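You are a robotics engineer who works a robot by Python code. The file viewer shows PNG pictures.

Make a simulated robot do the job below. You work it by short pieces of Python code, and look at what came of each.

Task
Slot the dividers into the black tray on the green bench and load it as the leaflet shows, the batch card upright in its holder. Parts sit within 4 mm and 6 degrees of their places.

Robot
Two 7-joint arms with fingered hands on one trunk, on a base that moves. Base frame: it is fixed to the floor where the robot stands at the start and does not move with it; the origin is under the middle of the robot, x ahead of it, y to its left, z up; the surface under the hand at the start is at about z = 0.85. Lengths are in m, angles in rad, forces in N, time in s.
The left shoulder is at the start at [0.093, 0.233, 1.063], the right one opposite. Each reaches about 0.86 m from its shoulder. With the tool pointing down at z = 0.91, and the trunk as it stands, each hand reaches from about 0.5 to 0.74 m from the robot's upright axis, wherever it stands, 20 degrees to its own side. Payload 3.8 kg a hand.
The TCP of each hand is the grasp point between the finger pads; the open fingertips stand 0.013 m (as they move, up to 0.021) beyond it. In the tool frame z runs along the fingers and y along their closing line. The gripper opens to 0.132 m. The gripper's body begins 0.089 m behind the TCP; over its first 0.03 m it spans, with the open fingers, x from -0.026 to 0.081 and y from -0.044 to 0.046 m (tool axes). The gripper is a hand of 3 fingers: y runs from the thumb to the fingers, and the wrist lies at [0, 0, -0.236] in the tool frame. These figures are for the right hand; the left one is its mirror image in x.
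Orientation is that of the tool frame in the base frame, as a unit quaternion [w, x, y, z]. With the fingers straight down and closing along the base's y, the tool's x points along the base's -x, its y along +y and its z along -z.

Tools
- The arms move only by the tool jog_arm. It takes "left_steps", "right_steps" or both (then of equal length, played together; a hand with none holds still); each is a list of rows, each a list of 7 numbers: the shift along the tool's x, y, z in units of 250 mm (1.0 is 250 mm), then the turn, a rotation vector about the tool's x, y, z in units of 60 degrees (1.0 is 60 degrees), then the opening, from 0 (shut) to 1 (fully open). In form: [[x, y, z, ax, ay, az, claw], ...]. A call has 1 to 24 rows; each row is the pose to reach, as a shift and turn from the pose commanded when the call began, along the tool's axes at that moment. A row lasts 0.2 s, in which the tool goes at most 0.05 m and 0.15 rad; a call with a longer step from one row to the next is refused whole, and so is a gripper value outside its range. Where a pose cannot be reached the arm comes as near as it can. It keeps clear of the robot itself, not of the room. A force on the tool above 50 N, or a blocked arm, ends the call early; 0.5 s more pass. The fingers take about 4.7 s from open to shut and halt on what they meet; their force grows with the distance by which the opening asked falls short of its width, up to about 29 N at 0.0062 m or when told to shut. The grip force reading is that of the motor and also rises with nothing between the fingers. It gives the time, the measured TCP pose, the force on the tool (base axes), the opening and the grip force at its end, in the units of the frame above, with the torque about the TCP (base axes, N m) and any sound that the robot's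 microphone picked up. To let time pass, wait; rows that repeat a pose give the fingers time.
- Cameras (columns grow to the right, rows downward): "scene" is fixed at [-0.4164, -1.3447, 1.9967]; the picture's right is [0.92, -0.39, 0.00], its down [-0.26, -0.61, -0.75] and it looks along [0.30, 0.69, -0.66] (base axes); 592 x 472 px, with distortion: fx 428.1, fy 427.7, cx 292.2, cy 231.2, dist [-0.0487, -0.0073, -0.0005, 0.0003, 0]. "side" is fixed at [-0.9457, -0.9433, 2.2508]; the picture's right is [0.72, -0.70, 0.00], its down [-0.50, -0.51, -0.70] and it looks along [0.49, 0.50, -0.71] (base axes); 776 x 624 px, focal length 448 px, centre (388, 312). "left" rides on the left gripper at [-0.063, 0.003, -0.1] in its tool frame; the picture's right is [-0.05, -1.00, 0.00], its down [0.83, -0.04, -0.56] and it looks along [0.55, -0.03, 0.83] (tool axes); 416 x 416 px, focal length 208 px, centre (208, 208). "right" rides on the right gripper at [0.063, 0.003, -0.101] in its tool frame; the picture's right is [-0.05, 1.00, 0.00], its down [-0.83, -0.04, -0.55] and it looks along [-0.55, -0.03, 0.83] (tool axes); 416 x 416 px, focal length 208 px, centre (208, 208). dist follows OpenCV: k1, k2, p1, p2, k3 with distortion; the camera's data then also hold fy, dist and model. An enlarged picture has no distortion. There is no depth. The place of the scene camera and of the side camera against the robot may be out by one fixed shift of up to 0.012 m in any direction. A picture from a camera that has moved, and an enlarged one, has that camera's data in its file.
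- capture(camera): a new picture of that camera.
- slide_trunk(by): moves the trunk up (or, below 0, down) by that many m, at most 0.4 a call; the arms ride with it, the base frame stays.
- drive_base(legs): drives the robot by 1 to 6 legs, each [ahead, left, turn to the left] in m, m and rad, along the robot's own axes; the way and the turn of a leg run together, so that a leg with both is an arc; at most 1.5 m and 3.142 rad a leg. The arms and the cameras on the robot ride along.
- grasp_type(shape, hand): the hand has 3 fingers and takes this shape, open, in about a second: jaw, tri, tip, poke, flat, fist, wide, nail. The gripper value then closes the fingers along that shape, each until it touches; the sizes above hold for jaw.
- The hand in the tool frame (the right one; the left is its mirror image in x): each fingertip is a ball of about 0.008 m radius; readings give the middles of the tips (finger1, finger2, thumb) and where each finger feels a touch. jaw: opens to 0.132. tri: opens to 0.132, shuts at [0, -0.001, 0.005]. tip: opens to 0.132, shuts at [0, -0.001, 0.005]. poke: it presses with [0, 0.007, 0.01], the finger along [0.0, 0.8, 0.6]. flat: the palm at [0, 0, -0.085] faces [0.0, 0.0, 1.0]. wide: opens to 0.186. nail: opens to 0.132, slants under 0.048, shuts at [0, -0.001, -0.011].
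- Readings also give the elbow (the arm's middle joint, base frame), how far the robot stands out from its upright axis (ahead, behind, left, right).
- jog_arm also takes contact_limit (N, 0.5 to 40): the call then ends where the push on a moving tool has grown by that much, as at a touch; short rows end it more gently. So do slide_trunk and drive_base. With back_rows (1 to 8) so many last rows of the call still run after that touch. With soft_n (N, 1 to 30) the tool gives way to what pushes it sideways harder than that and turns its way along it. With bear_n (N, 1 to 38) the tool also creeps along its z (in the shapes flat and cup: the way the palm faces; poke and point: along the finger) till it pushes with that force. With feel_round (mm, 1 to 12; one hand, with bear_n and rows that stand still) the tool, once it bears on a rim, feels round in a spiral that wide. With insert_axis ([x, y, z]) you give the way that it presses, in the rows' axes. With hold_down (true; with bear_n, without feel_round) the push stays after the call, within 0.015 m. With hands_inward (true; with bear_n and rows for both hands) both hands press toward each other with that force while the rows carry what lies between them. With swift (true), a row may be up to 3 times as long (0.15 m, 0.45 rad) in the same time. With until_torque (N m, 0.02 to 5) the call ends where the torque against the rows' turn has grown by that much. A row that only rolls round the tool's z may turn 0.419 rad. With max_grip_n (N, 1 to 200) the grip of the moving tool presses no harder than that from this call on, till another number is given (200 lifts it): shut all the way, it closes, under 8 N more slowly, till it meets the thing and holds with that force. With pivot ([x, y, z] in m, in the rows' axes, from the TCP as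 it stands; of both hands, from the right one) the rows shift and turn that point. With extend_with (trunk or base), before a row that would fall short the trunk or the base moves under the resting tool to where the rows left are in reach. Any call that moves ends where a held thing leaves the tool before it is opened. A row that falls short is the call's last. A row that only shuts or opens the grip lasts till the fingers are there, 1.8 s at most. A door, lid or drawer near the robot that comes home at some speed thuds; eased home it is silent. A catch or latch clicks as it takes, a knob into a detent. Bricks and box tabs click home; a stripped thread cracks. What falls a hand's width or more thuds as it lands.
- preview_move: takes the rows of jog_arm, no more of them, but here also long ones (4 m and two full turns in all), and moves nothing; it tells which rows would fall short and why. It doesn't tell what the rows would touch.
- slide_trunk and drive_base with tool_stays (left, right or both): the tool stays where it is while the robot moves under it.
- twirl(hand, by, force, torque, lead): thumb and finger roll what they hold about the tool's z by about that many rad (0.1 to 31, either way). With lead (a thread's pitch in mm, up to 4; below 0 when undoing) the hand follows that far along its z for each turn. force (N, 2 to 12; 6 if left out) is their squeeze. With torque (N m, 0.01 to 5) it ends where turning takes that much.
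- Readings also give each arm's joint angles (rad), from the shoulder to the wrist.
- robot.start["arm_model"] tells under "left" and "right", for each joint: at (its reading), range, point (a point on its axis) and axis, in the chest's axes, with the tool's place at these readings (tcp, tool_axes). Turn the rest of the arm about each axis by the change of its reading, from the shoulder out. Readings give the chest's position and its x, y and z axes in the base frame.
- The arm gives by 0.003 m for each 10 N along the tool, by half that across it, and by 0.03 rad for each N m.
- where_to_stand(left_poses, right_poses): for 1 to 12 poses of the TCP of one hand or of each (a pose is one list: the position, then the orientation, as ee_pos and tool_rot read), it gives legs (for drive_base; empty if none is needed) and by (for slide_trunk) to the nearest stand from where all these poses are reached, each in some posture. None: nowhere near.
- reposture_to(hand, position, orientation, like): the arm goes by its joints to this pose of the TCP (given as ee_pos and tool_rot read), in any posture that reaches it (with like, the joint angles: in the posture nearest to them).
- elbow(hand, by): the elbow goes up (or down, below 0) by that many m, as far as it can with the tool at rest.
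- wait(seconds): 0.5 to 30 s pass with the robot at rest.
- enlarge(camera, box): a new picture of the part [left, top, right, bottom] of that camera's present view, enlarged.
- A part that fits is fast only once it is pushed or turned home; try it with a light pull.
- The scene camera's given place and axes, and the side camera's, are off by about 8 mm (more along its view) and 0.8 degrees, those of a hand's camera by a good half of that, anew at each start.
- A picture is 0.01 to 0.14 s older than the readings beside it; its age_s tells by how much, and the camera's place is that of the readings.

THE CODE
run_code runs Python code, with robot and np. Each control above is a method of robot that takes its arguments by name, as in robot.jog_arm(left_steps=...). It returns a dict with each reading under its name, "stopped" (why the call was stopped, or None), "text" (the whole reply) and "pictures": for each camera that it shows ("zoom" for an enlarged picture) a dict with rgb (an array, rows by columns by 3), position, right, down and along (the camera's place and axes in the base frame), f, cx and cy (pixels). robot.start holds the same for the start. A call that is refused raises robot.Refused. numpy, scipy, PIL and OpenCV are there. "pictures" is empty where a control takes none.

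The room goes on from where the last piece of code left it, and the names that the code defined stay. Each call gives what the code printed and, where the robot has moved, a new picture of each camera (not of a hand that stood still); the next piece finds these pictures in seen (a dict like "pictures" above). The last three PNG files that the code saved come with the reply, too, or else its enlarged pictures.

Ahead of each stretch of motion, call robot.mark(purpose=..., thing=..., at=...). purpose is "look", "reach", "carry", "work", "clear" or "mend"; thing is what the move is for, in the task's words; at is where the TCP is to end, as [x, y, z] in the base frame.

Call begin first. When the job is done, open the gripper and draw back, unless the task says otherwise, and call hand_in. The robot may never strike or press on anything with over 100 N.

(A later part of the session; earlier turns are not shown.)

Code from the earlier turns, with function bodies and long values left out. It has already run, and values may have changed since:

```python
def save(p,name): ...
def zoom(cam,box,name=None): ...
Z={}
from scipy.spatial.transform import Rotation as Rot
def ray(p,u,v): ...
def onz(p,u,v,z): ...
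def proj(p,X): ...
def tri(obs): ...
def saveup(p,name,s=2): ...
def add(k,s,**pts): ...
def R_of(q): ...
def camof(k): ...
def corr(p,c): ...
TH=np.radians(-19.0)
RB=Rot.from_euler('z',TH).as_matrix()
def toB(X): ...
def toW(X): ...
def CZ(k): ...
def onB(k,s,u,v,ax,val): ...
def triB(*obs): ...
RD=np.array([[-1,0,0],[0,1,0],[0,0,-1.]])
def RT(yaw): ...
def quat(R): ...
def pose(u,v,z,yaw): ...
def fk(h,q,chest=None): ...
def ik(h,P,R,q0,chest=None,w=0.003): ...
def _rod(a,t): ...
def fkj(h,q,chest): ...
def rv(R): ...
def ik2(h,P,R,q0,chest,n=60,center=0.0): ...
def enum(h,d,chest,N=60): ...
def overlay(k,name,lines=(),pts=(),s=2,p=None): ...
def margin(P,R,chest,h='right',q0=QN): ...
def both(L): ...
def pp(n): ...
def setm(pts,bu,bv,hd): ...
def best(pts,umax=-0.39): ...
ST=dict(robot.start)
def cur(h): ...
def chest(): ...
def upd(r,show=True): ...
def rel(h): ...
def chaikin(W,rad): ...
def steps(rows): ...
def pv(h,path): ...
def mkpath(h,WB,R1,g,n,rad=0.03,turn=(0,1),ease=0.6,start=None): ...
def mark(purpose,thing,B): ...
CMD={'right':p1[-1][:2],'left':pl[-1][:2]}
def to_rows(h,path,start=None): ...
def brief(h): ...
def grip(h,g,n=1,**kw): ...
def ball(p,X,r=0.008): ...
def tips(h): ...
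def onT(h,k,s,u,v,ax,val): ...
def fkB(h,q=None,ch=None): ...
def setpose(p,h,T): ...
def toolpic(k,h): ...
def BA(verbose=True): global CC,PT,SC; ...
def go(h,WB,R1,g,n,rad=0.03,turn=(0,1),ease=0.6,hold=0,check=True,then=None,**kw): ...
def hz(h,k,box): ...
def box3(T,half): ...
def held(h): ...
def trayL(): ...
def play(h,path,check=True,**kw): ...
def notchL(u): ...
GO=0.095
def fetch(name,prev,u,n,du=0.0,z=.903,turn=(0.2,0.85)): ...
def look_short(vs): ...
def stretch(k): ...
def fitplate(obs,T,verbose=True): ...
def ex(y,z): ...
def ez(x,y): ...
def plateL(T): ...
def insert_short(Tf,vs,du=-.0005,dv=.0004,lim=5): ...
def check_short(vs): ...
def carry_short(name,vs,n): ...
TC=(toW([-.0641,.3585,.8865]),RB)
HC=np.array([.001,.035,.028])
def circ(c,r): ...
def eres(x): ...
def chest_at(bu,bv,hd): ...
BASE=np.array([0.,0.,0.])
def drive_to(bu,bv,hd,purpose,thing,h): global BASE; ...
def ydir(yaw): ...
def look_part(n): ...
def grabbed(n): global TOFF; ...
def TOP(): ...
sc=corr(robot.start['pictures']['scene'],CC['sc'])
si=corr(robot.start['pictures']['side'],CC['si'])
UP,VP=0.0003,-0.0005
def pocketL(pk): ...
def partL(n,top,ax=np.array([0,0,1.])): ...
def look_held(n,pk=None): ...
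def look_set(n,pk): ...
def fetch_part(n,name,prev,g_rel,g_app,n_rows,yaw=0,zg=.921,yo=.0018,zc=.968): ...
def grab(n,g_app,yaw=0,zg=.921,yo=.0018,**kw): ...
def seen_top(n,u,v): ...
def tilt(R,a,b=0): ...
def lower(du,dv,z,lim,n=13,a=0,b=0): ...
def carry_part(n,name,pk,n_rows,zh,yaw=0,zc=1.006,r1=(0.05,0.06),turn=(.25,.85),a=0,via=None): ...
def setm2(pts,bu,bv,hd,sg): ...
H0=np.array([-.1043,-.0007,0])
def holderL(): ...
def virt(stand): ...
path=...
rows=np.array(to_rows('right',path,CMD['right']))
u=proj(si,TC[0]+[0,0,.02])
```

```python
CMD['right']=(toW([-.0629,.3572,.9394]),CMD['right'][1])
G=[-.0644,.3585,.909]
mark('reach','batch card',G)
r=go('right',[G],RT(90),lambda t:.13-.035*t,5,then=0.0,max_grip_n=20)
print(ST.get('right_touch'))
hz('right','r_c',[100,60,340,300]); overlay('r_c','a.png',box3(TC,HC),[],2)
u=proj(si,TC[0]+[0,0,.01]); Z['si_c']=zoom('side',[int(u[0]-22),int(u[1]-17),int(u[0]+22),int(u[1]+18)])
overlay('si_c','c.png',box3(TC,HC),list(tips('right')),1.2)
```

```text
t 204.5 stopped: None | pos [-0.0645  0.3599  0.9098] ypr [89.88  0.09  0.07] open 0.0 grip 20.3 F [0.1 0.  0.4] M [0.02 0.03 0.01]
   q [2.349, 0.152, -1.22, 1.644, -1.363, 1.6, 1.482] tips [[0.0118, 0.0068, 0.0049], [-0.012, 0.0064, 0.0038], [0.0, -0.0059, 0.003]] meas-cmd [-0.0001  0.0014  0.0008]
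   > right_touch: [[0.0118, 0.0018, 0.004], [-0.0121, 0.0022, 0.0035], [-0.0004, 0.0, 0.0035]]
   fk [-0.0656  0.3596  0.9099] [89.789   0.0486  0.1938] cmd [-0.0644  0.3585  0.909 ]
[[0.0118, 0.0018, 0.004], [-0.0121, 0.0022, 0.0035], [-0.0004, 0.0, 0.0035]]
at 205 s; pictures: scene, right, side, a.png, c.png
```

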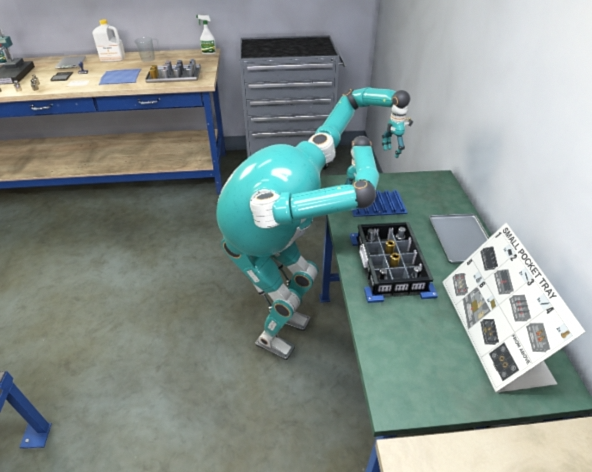

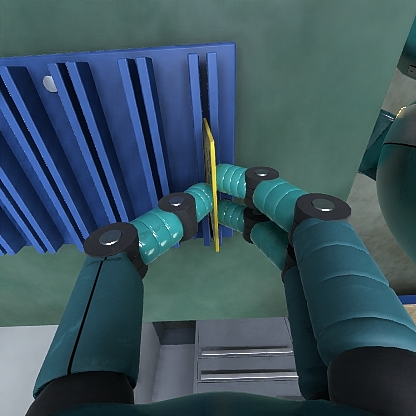

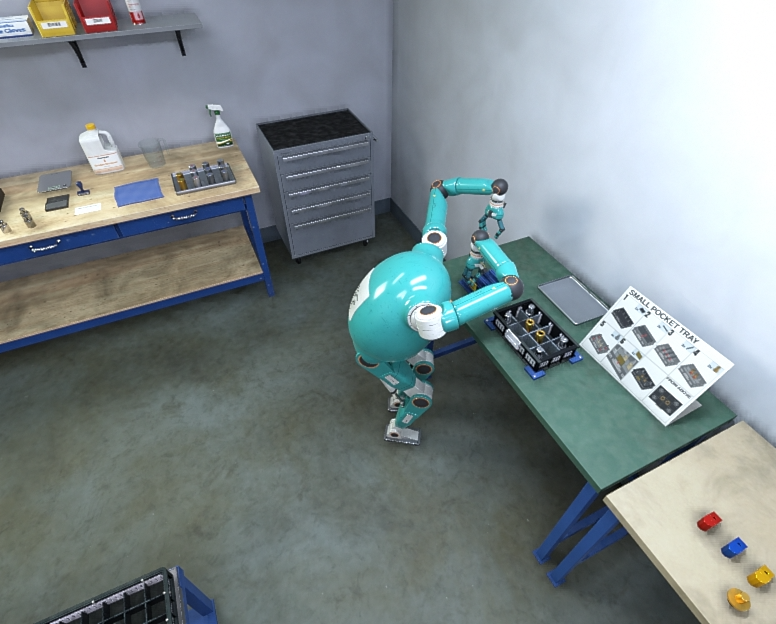

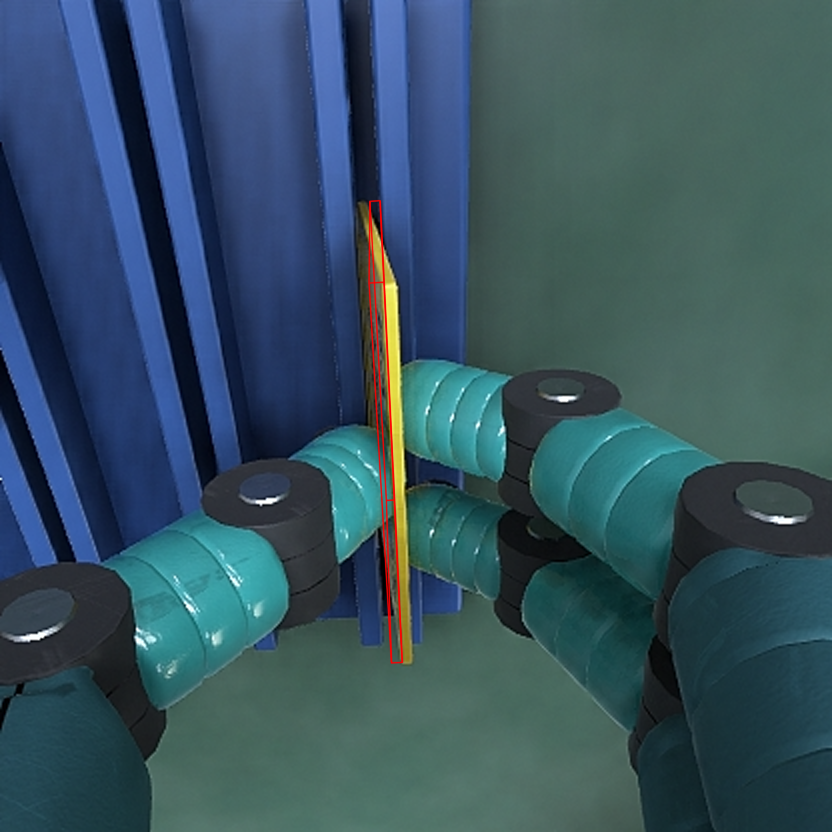

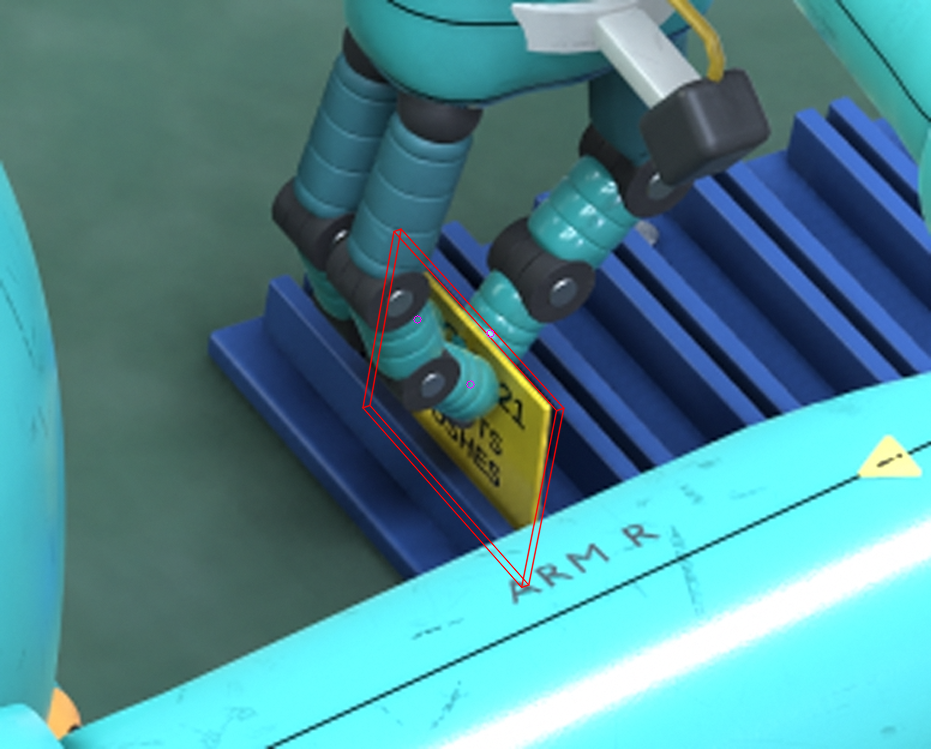

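```python
print(ex(.1,.2),ez(.1,.2),H0)
ey=lambda x,z:([x,0,z],[x,1,z])
obs=[('r_c',2,[(358,203),(385,284)],*ez(.001,-.035)),('r_c',2,[(369,203),(398,284)],*ez(-.001,-.035)),
('r_c',2,[(385,286),(401,662)],*ey(.001,.028)),('r_c',2,[(398,286),(412,662)],*ey(-.001,.028)),
('r_c',2,[(391,285)],*ex(-.035,.028)),('r_c',2,[(406,663)],*ex(.035,.028)),('r_c',2,[(363,202)],*ex(-.035,-.028))]
T1=fitplate(obs,TC)
P,R=CMD['right']; INH=(R.T@(T1[0]-P),R.T@T1[1]); print(INH)
def hand_for(ub,vb,zb,lean=0,roll=0,yaw=0):
    Rc=RB@Rot.from_euler('xyz',[roll,lean,yaw],degrees=True).as_matrix(); Pc=toW([ub,vb,zb])+Rc@[0,0,.028]
    R=Rc@INH[1].T; return toB(Pc-R@INH[0]),R
B,R=hand_for(-.1055,-.001,.932); print(B,Rot.from_matrix(RB.T@R@RD.T).as_euler('zyx',degrees=True))
Z['sc_h']=zoom('scene',[347,240,387,272]); Z['si_h']=zoom('side',[498,324,530,350])
overlay('sc_h','a.png',holderL(),[],1.8); overlay('si_h','b.png',holderL(),[],1.5)
```

```text
([0, 0.1, 0.2], [1, 0.1, 0.2]) ([0.1, 0.2, 0], [0.1, 0.2, 1]) [-0.1043 -0.0007  0.    ]
d mm [0.2653 0.1532 0.1327] deg [-0.348  -4.383  -0.1234] res [-0.06  0.18  0.04 -0.12  0.12 -0.03 -0.16  0.02  0.01  0.01 -0.01]
(array([-0.0002, -0.0006,  0.0224]), array([[ 0.0019, -1.    , -0.0062],
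       [-0.9971, -0.0024,  0.0764],
       [-0.0764,  0.006 , -0.9971]]))
[-0.1044 -0.0013  0.9823] [90.1103  4.3834  0.344 ]
at 205 s; pictures: a.png, b.png
```

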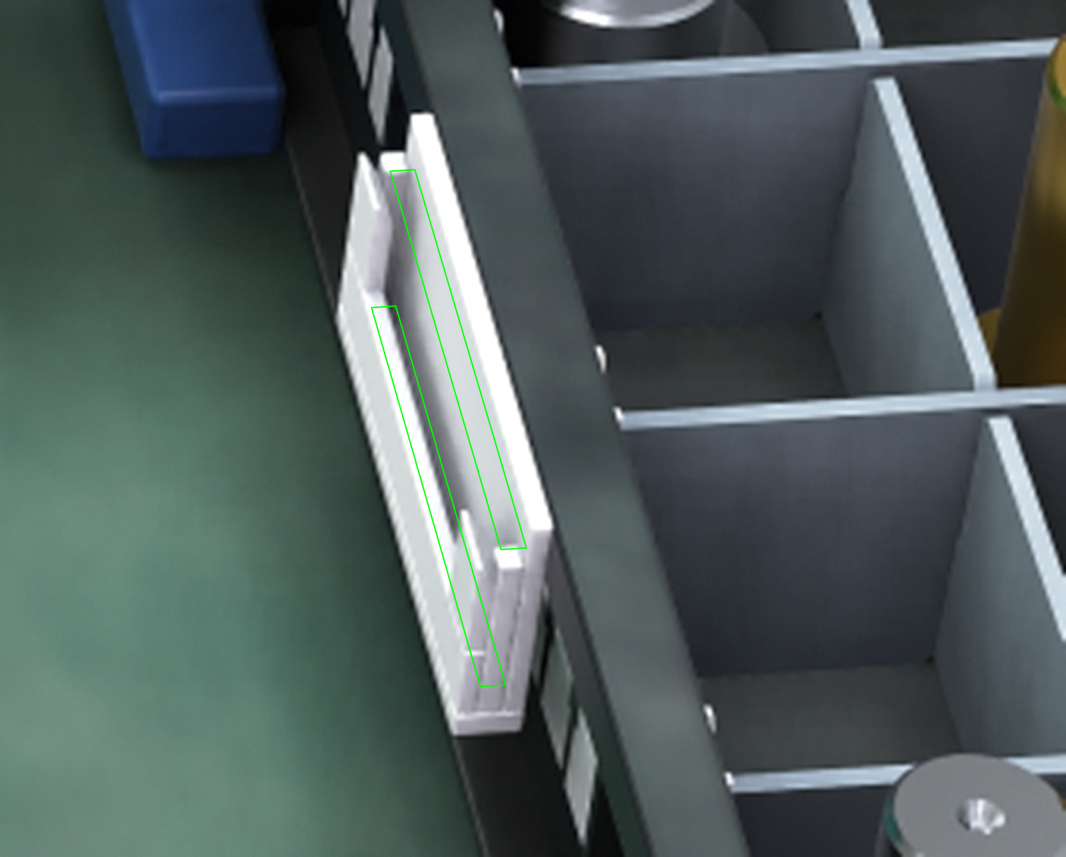

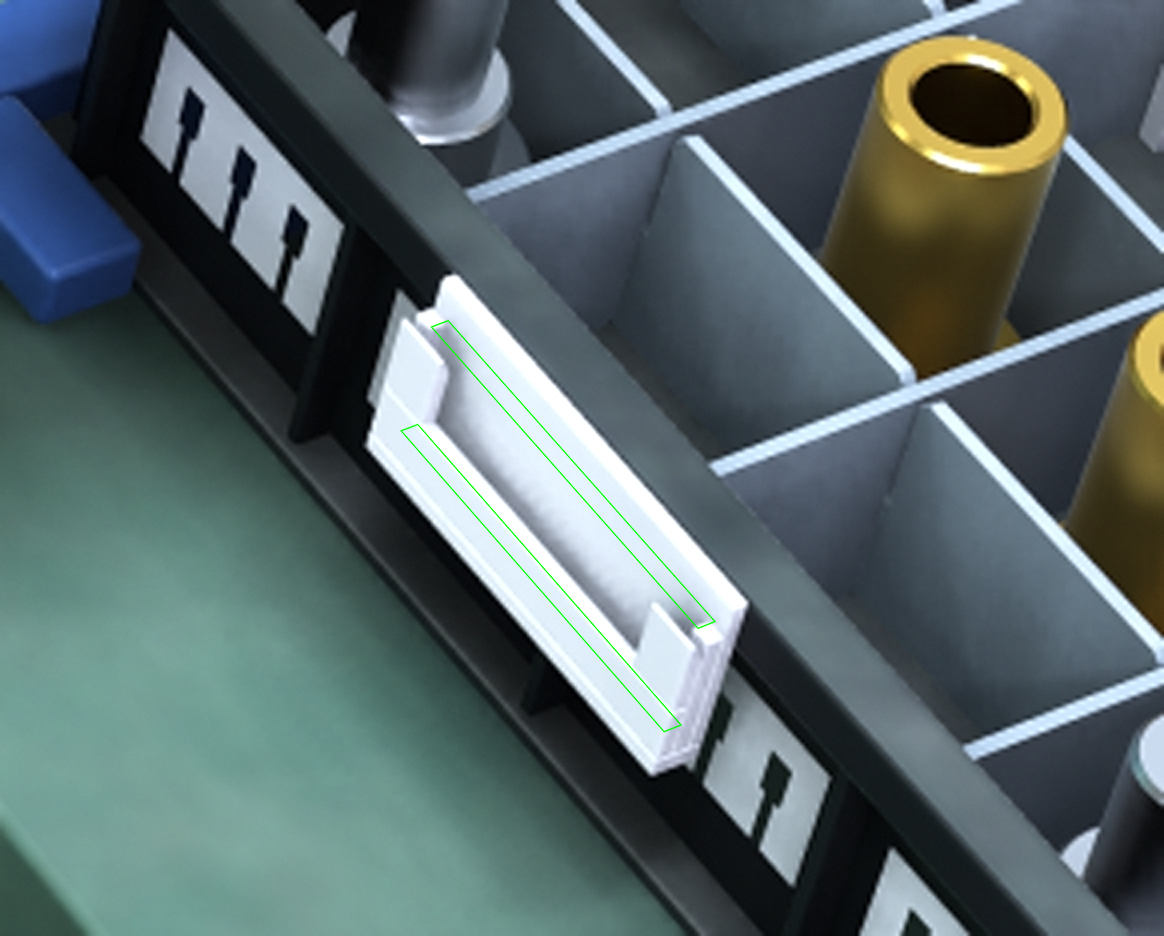

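```python
B,R=hand_for(-.1055,-.0007,.932)
mark('carry','batch card',B)
r=go('right',[[-.069,.3585,1.008],[B[0],B[1],1.008],B],R,0.0,20,rad=.035,turn=(.25,.85))
print(ST.get('right_touch'))
def card_now():
    P,R=CMD['right']; return P+R@INH[0],R@INH[1]
def look_card():
    T=card_now()
    hz('right','r_h',[120,80,320,280]); overlay('r_h','a.png',box3(T,HC)+holderL(),[],2.5)
    Z['sc_h']=zoom('scene',[340,226,392,268]); Z['si_h']=zoom('side',[494,316,536,350])
    overlay('sc_h','b.png',box3(T,HC),[],1.8); overlay('si_h','c.png',box3(T,HC),[],1.5)
look_card()
```

```text
t 208.9 stopped: None | pos [-0.1051 -0.0009  0.9824] ypr [89.85  4.45  0.08] open 0.0 grip 20.8 F [-0.4  0.5 -0.6] M [-0.03  0.01  0.  ]
   q [2.21, 1.175, -1.162, 1.963, -1.133, 1.803, 0.822] tips [[0.0118, 0.0068, 0.0049], [-0.012, 0.0064, 0.0038], [0.0, -0.0059, 0.003]] meas-cmd [-0.0007  0.0001  0.0001]
   > right_touch: [[0.0121, 0.0018, 0.0034], [-0.0118, 0.0018, 0.0036], [-0.0001, -0.0006, 0.0047]]
   fk [-0.1057  0.0009  0.9839] [89.8676  4.3494  0.1274] cmd [-0.1044 -0.001   0.9823]
[[0.0121, 0.0018, 0.0034], [-0.0118, 0.0018, 0.0036], [-0.0001, -0.0006, 0.0047]]
at 209 s; pictures: scene, right, side, a.png, b.png, c.png
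```

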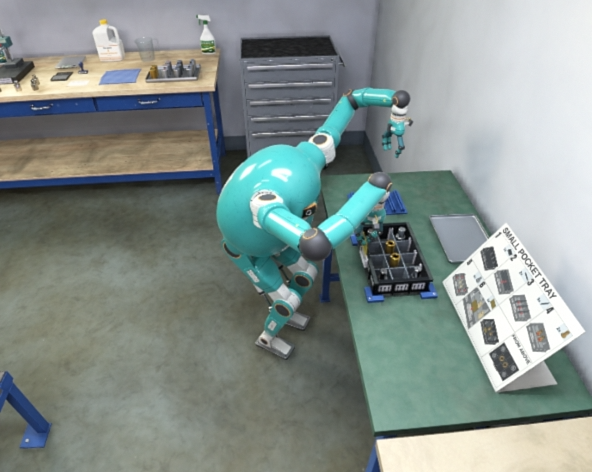

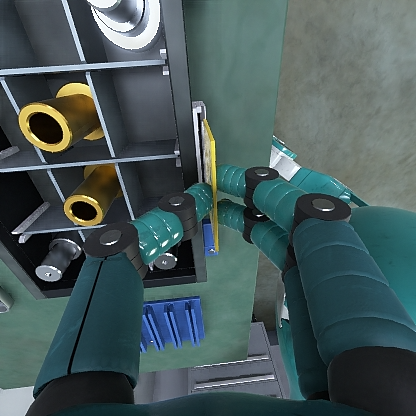

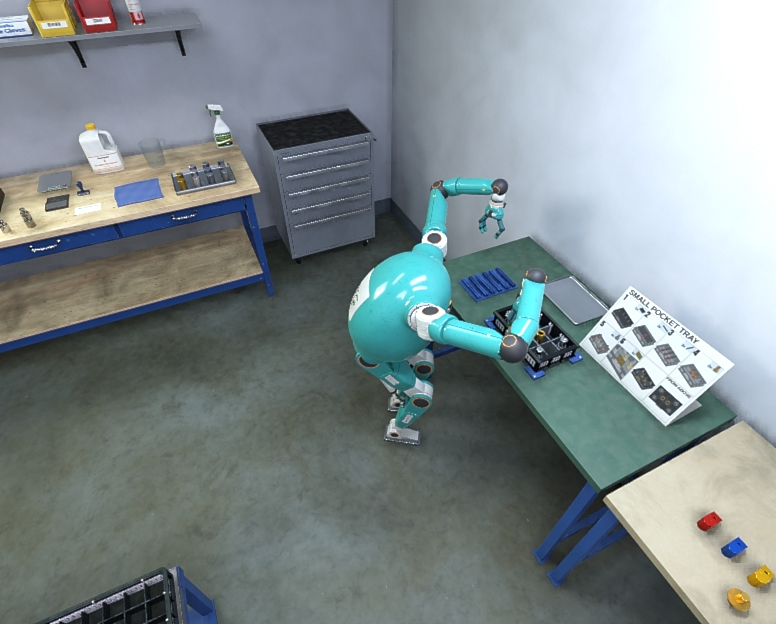

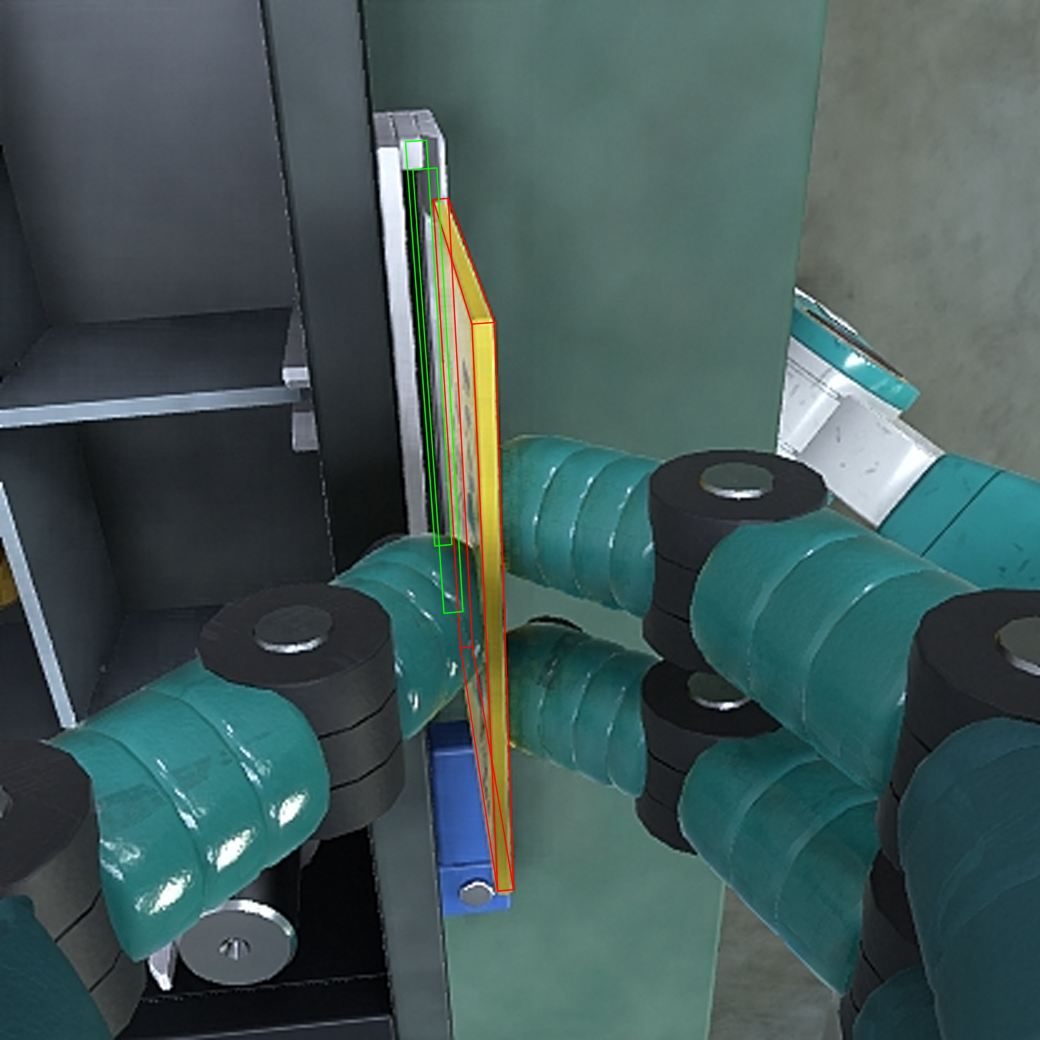

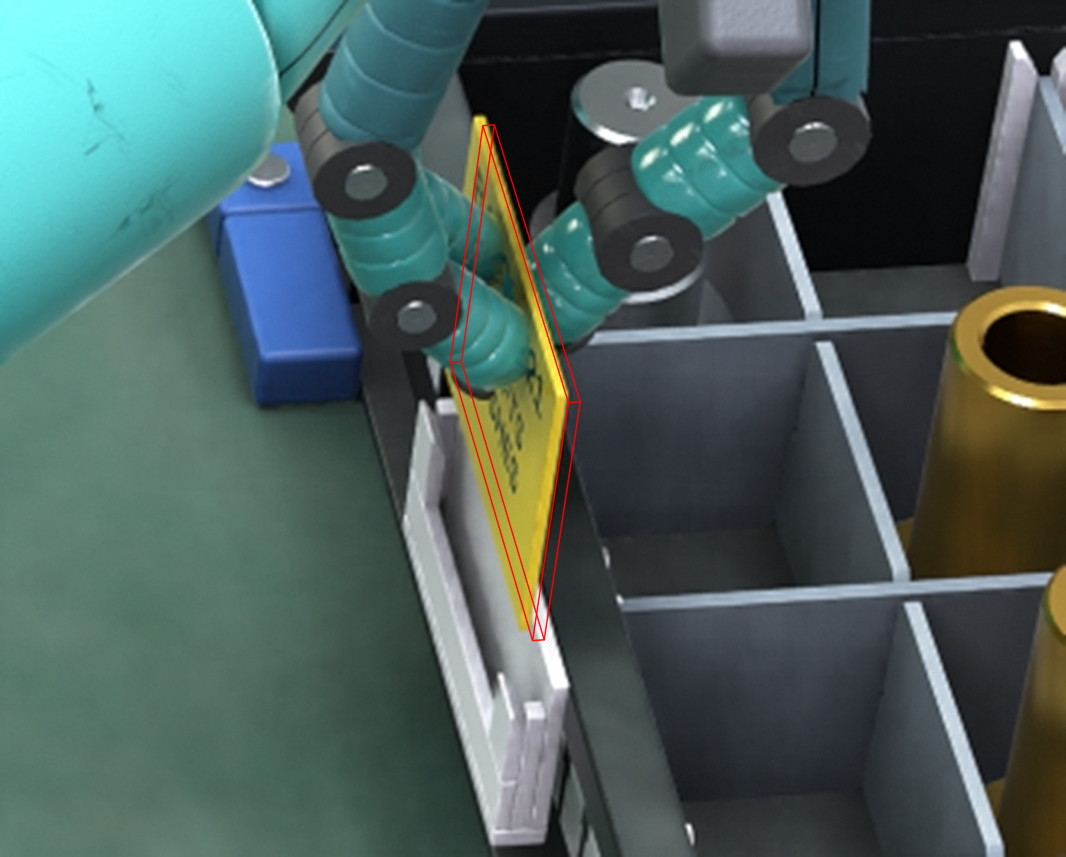

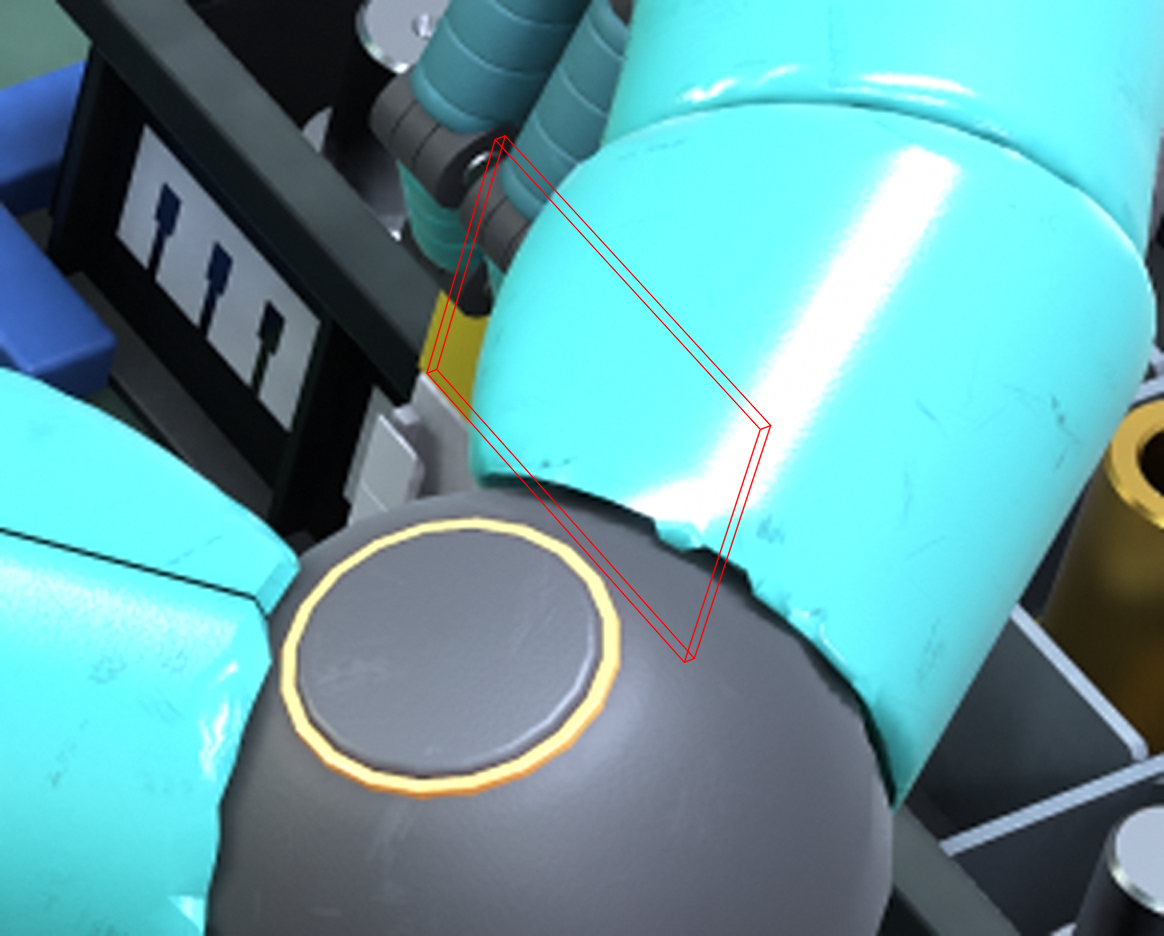

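```python
CMD['right']=(CMD['right'][0]+RB@[-.0019,.0002,.0017],CMD['right'][1])
W=[hand_for(-.1058,-.0006,.928)[0],hand_for(-.1056,-.0006,.917)[0],hand_for(-.1052,-.0006,.908)[0],hand_for(-.1052,-.0006,.8885)[0]]
mark('carry','batch card',W[-1])
r=go('right',W,R,0.0,14,rad=.003,contact_limit=3)
print(toB(card_now()[0])-[0,0,.028],ST.get('right_touch'))
look_card()
```

```text
t 212.3 stopped: stopped in row 14 (right hand): the force on the tool changed by as much as was asked; the commanded pose now lies on the row's line, as far along as the tool got | pos [-0.1039  0.0012  0.9414] ypr [89.85  4.45  0.08] open 0.0 grip 19.5 F [1.  0.5 1.3] M [-0.01 -0.    0.01]
   q [2.129, 1.169, -1.19, 2.016, -1.211, 1.733, 0.833] tips [[0.0118, 0.0068, 0.0049], [-0.012, 0.0064, 0.0038], [0.0002, -0.0065, 0.0043]] meas-cmd [0.0002 0.002  0.0004]
   > right_touch: [[0.0109, 0.0015, 0.0037], [-0.0123, 0.002, 0.0029], [-0.0004, -0.0001, 0.0038]]
   > stopped in row 14 (right hand): the force on the tool changed by as much as was asked; the commanded pose now lies on the row's line, as far along as the tool got
   fk [-0.1039  0.0019  0.9406] [89.9309  4.5155  0.1377] cmd [-0.1041 -0.0009  0.941 ]
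[-0.1052 -0.0006  0.8906] [[0.0109, 0.0015, 0.0037], [-0.0123, 0.002, 0.0029], [-0.0004, -0.0001, 0.0038]]
at 212 s; pictures: scene, right, side, a.png, b.png, c.png
```

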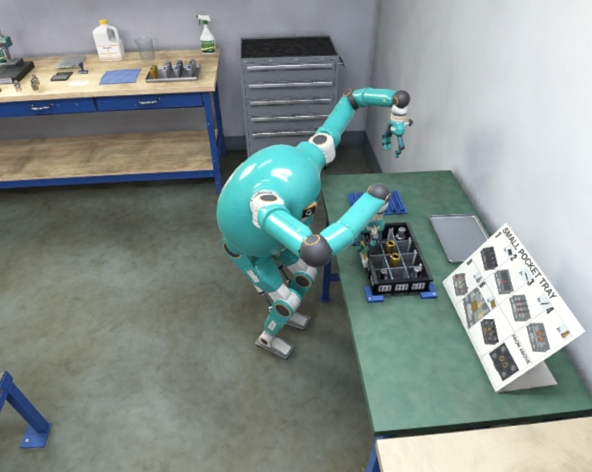

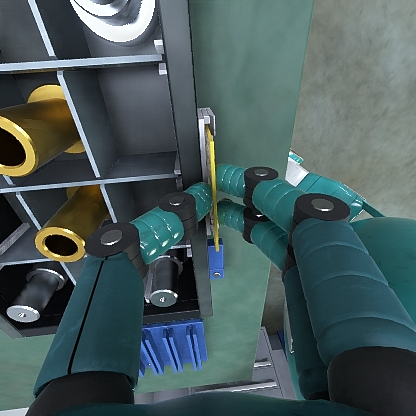

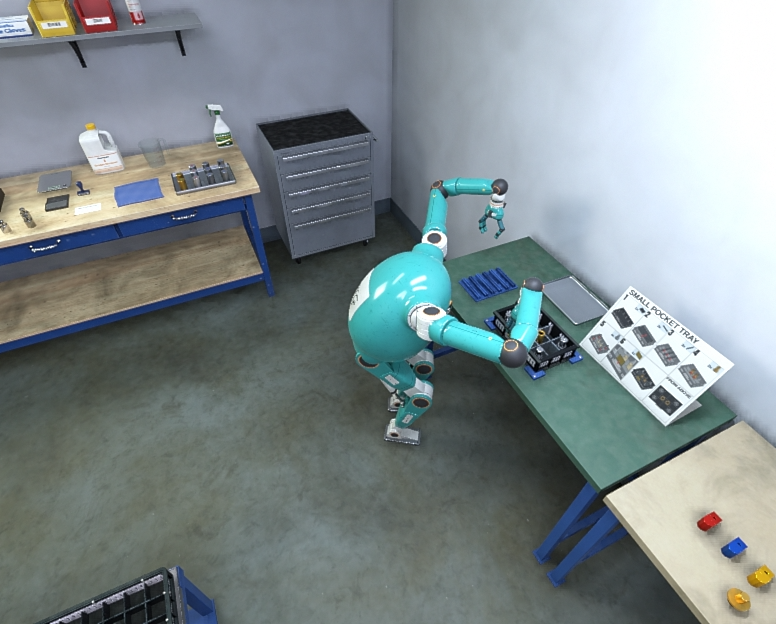

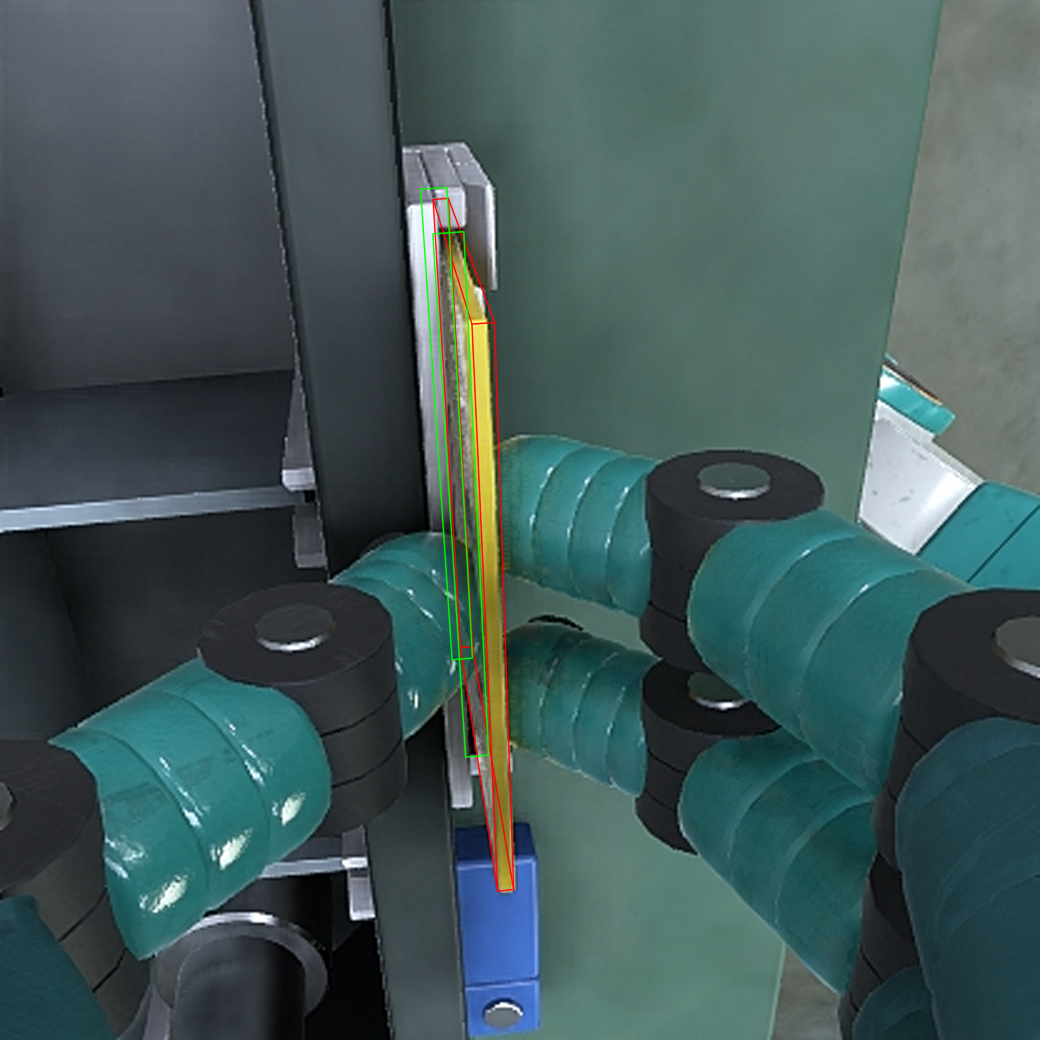

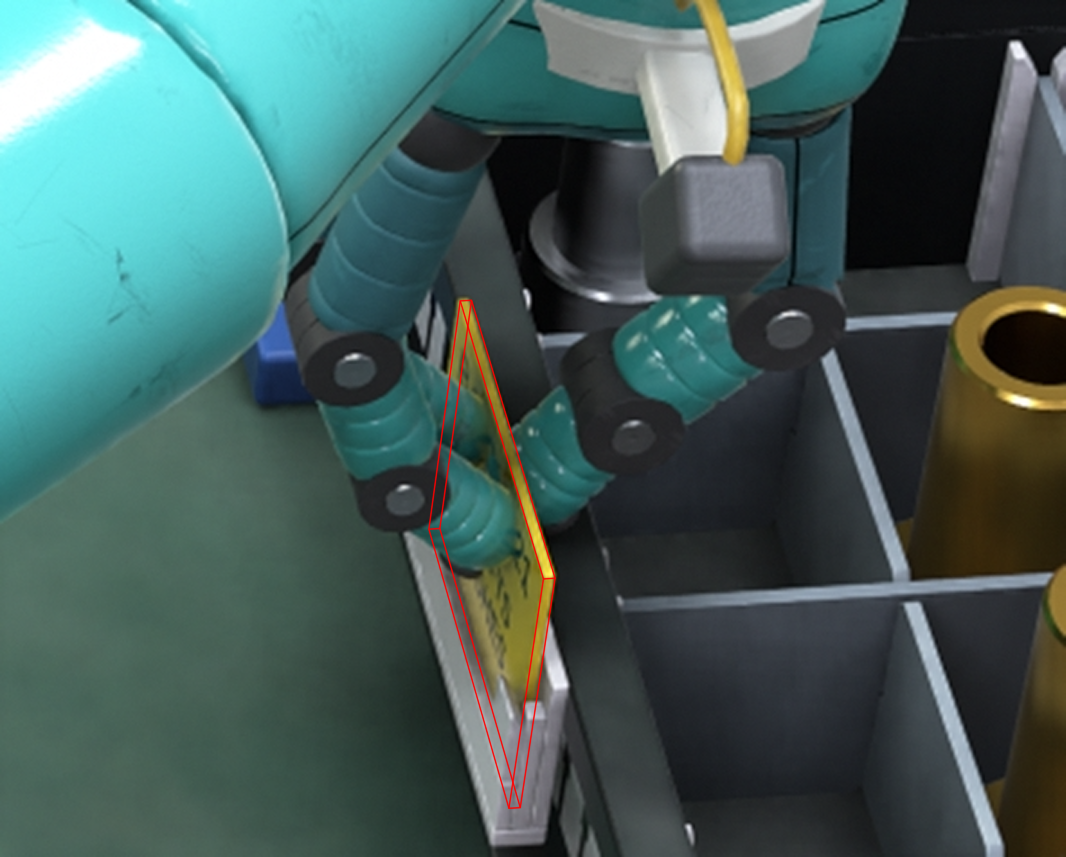

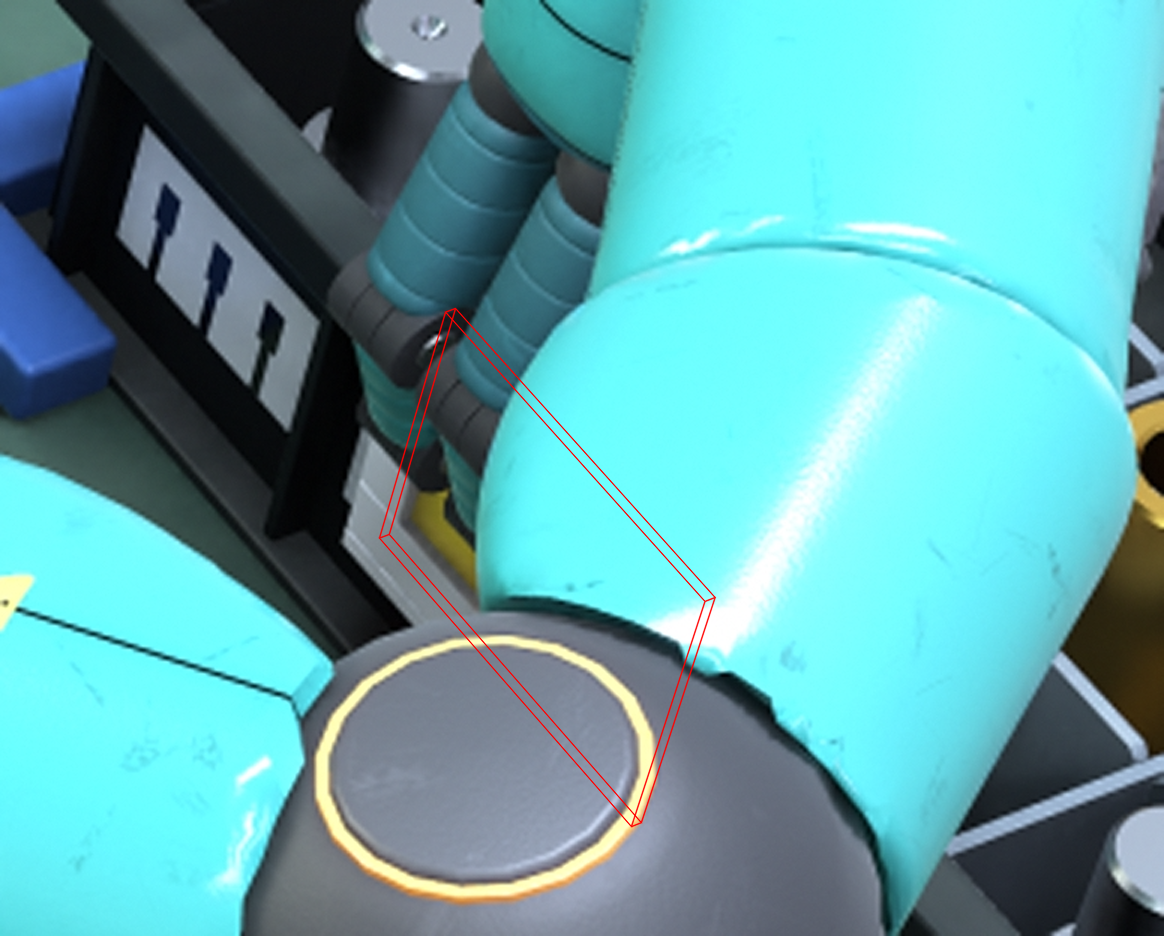

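```python
c=toB(CMD['right'][0]); end=[-.26,-.10,1.06]
mark('clear','batch card',end)
grip('right',GO)
assert ST['right_opening']>0.008 and ST['right_finger_force']<3
r=go('right',[[c[0],c[1],1.015],end],RT(70),lambda t:GO+.35*np.clip((t-.2)/.8,0,1),15,rad=.035,turn=(.35,1))
Z['sc_t']=zoom('scene',[342,218,447,303]); Z['si_t']=zoom('side',[480,295,588,382]); Z['sc_h']=zoom('scene',[344,232,392,271])
P=[toW([UP+pk[0],VP+pk[1],.854+(.0755 if n=='B' else .0785)]) for n,pk in [('B',(0,.03375)),('B',(0,-.03375))]+[('S',(a*.0585,b*.1016)) for a in(-1,1) for b in(-1,1)]]
TF=(toW([-.105,-.0006,.918]),RB)
overlay('sc_t','a.png',[],P,1.8); overlay('si_t','b.png',[],P,1.5); overlay('sc_h','c.png',box3(TF,HC),[],1.6)
```

```text
t 213.8 stopped: None | pos [-0.1039  0.0011  0.9412] ypr [89.85  4.45  0.08] open 0.015 grip 0.1 F [-0.   0.3 -0.4] M [-0.05 -0.04 -0.02]
   q [2.129, 1.169, -1.19, 2.016, -1.211, 1.733, 0.833] tips [[0.012, 0.0147, 0.0054], [-0.0124, 0.0141, 0.0047], [-0.0006, -0.0164, 0.004]] meas-cmd [0.0002 0.002  0.0002]
   > left_mean force: [-0.25, 0.16, 0.18]
   > right_mean force: [-0.09, -0.03, 0.59]
t 217.3 stopped: None | pos [-0.259  -0.0988  1.0592] ypr [69.93 -0.24 -0.08] open 0.0587 grip 0.1 F [0.5 0.4 0.1] M [0. 0. 0.]
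   q [2.307, 1.798, -1.061, 2.142, -0.916, 1.953, 0.843] tips [[0.0117, 0.037, 0.0051], [-0.0118, 0.0372, 0.0053], [0.0001, -0.0377, 0.0037]] meas-cmd [ 0.001   0.0012 -0.0008]
   fk [-0.2603 -0.099   1.0595] [69.8994 -0.0743  0.068 ] cmd [-0.26 -0.1   1.06]
at 217 s; pictures: scene, right, side, a.png, b.png, c.png
```

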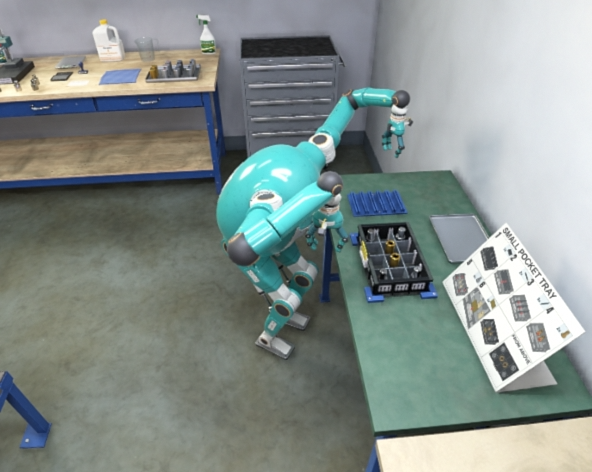

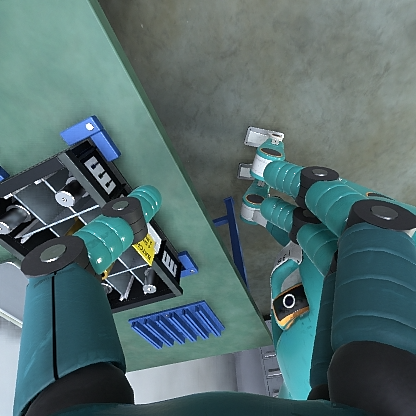

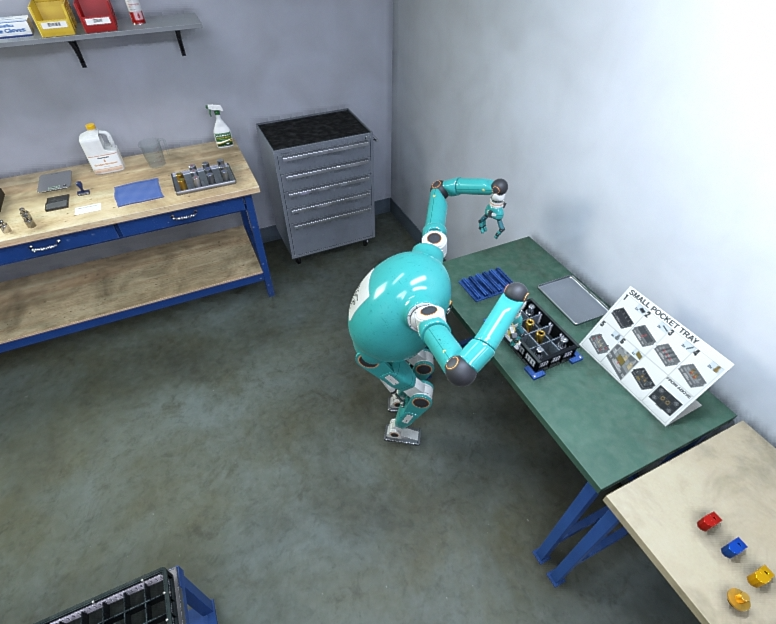

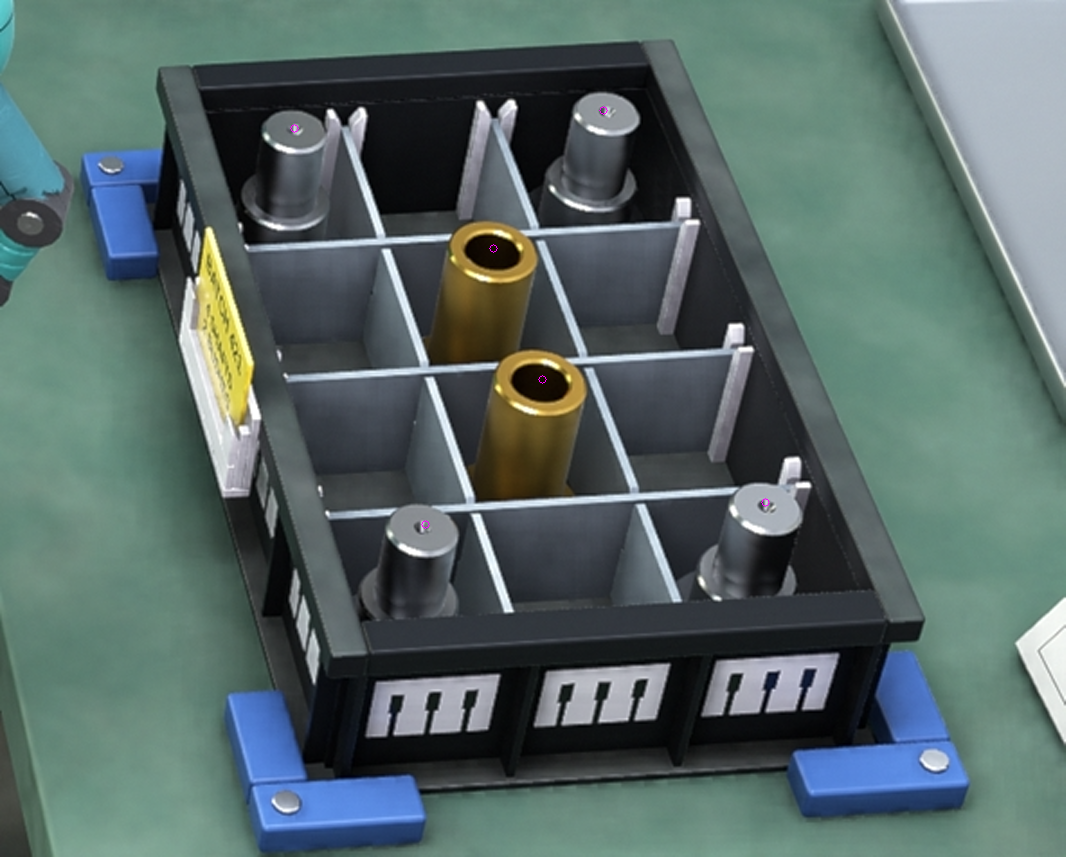

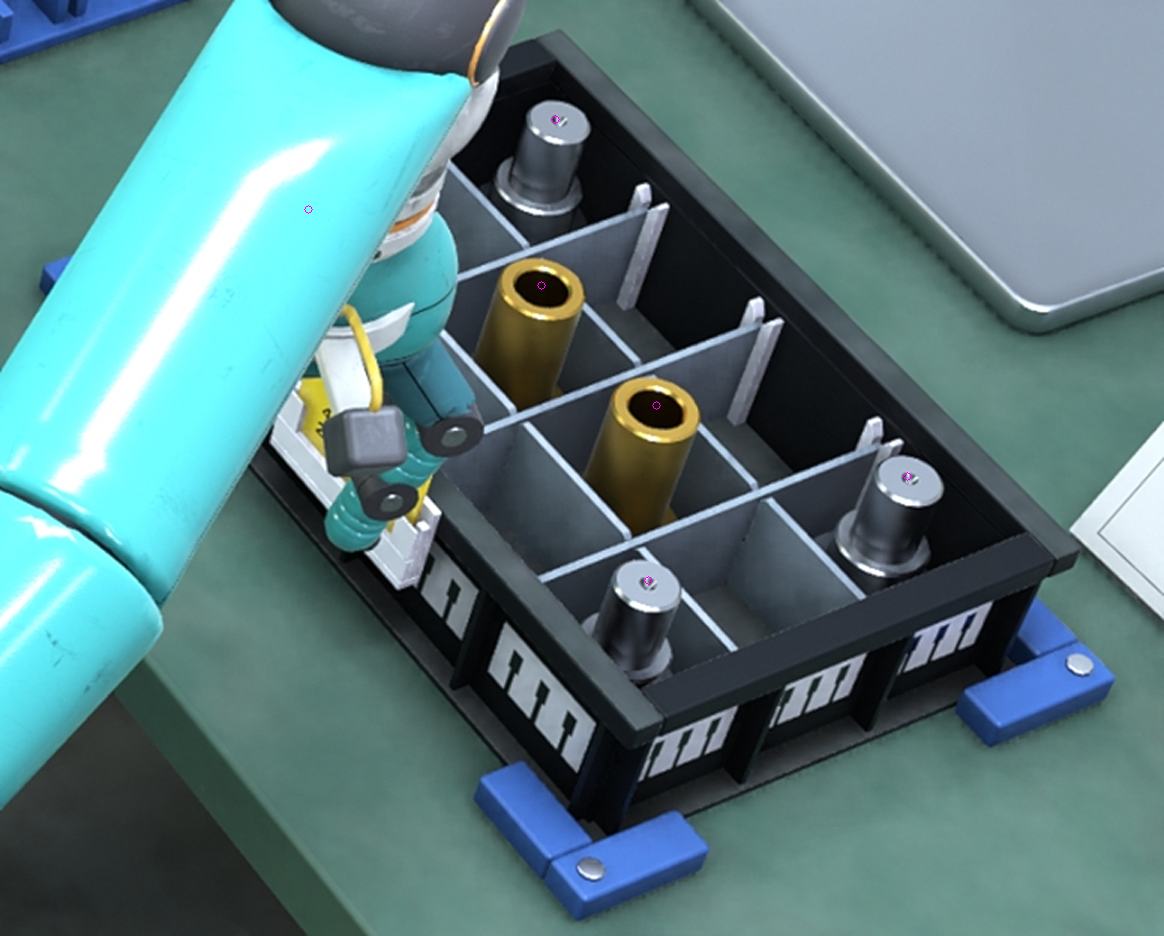

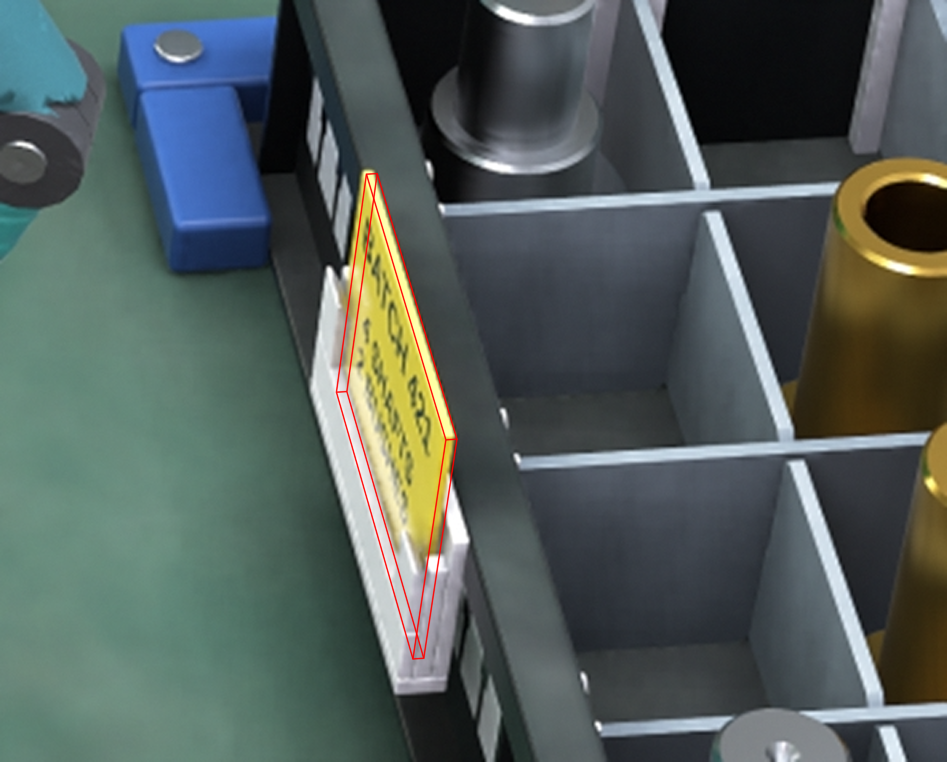

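Request:
hand_in()

```text
Handed in.
```

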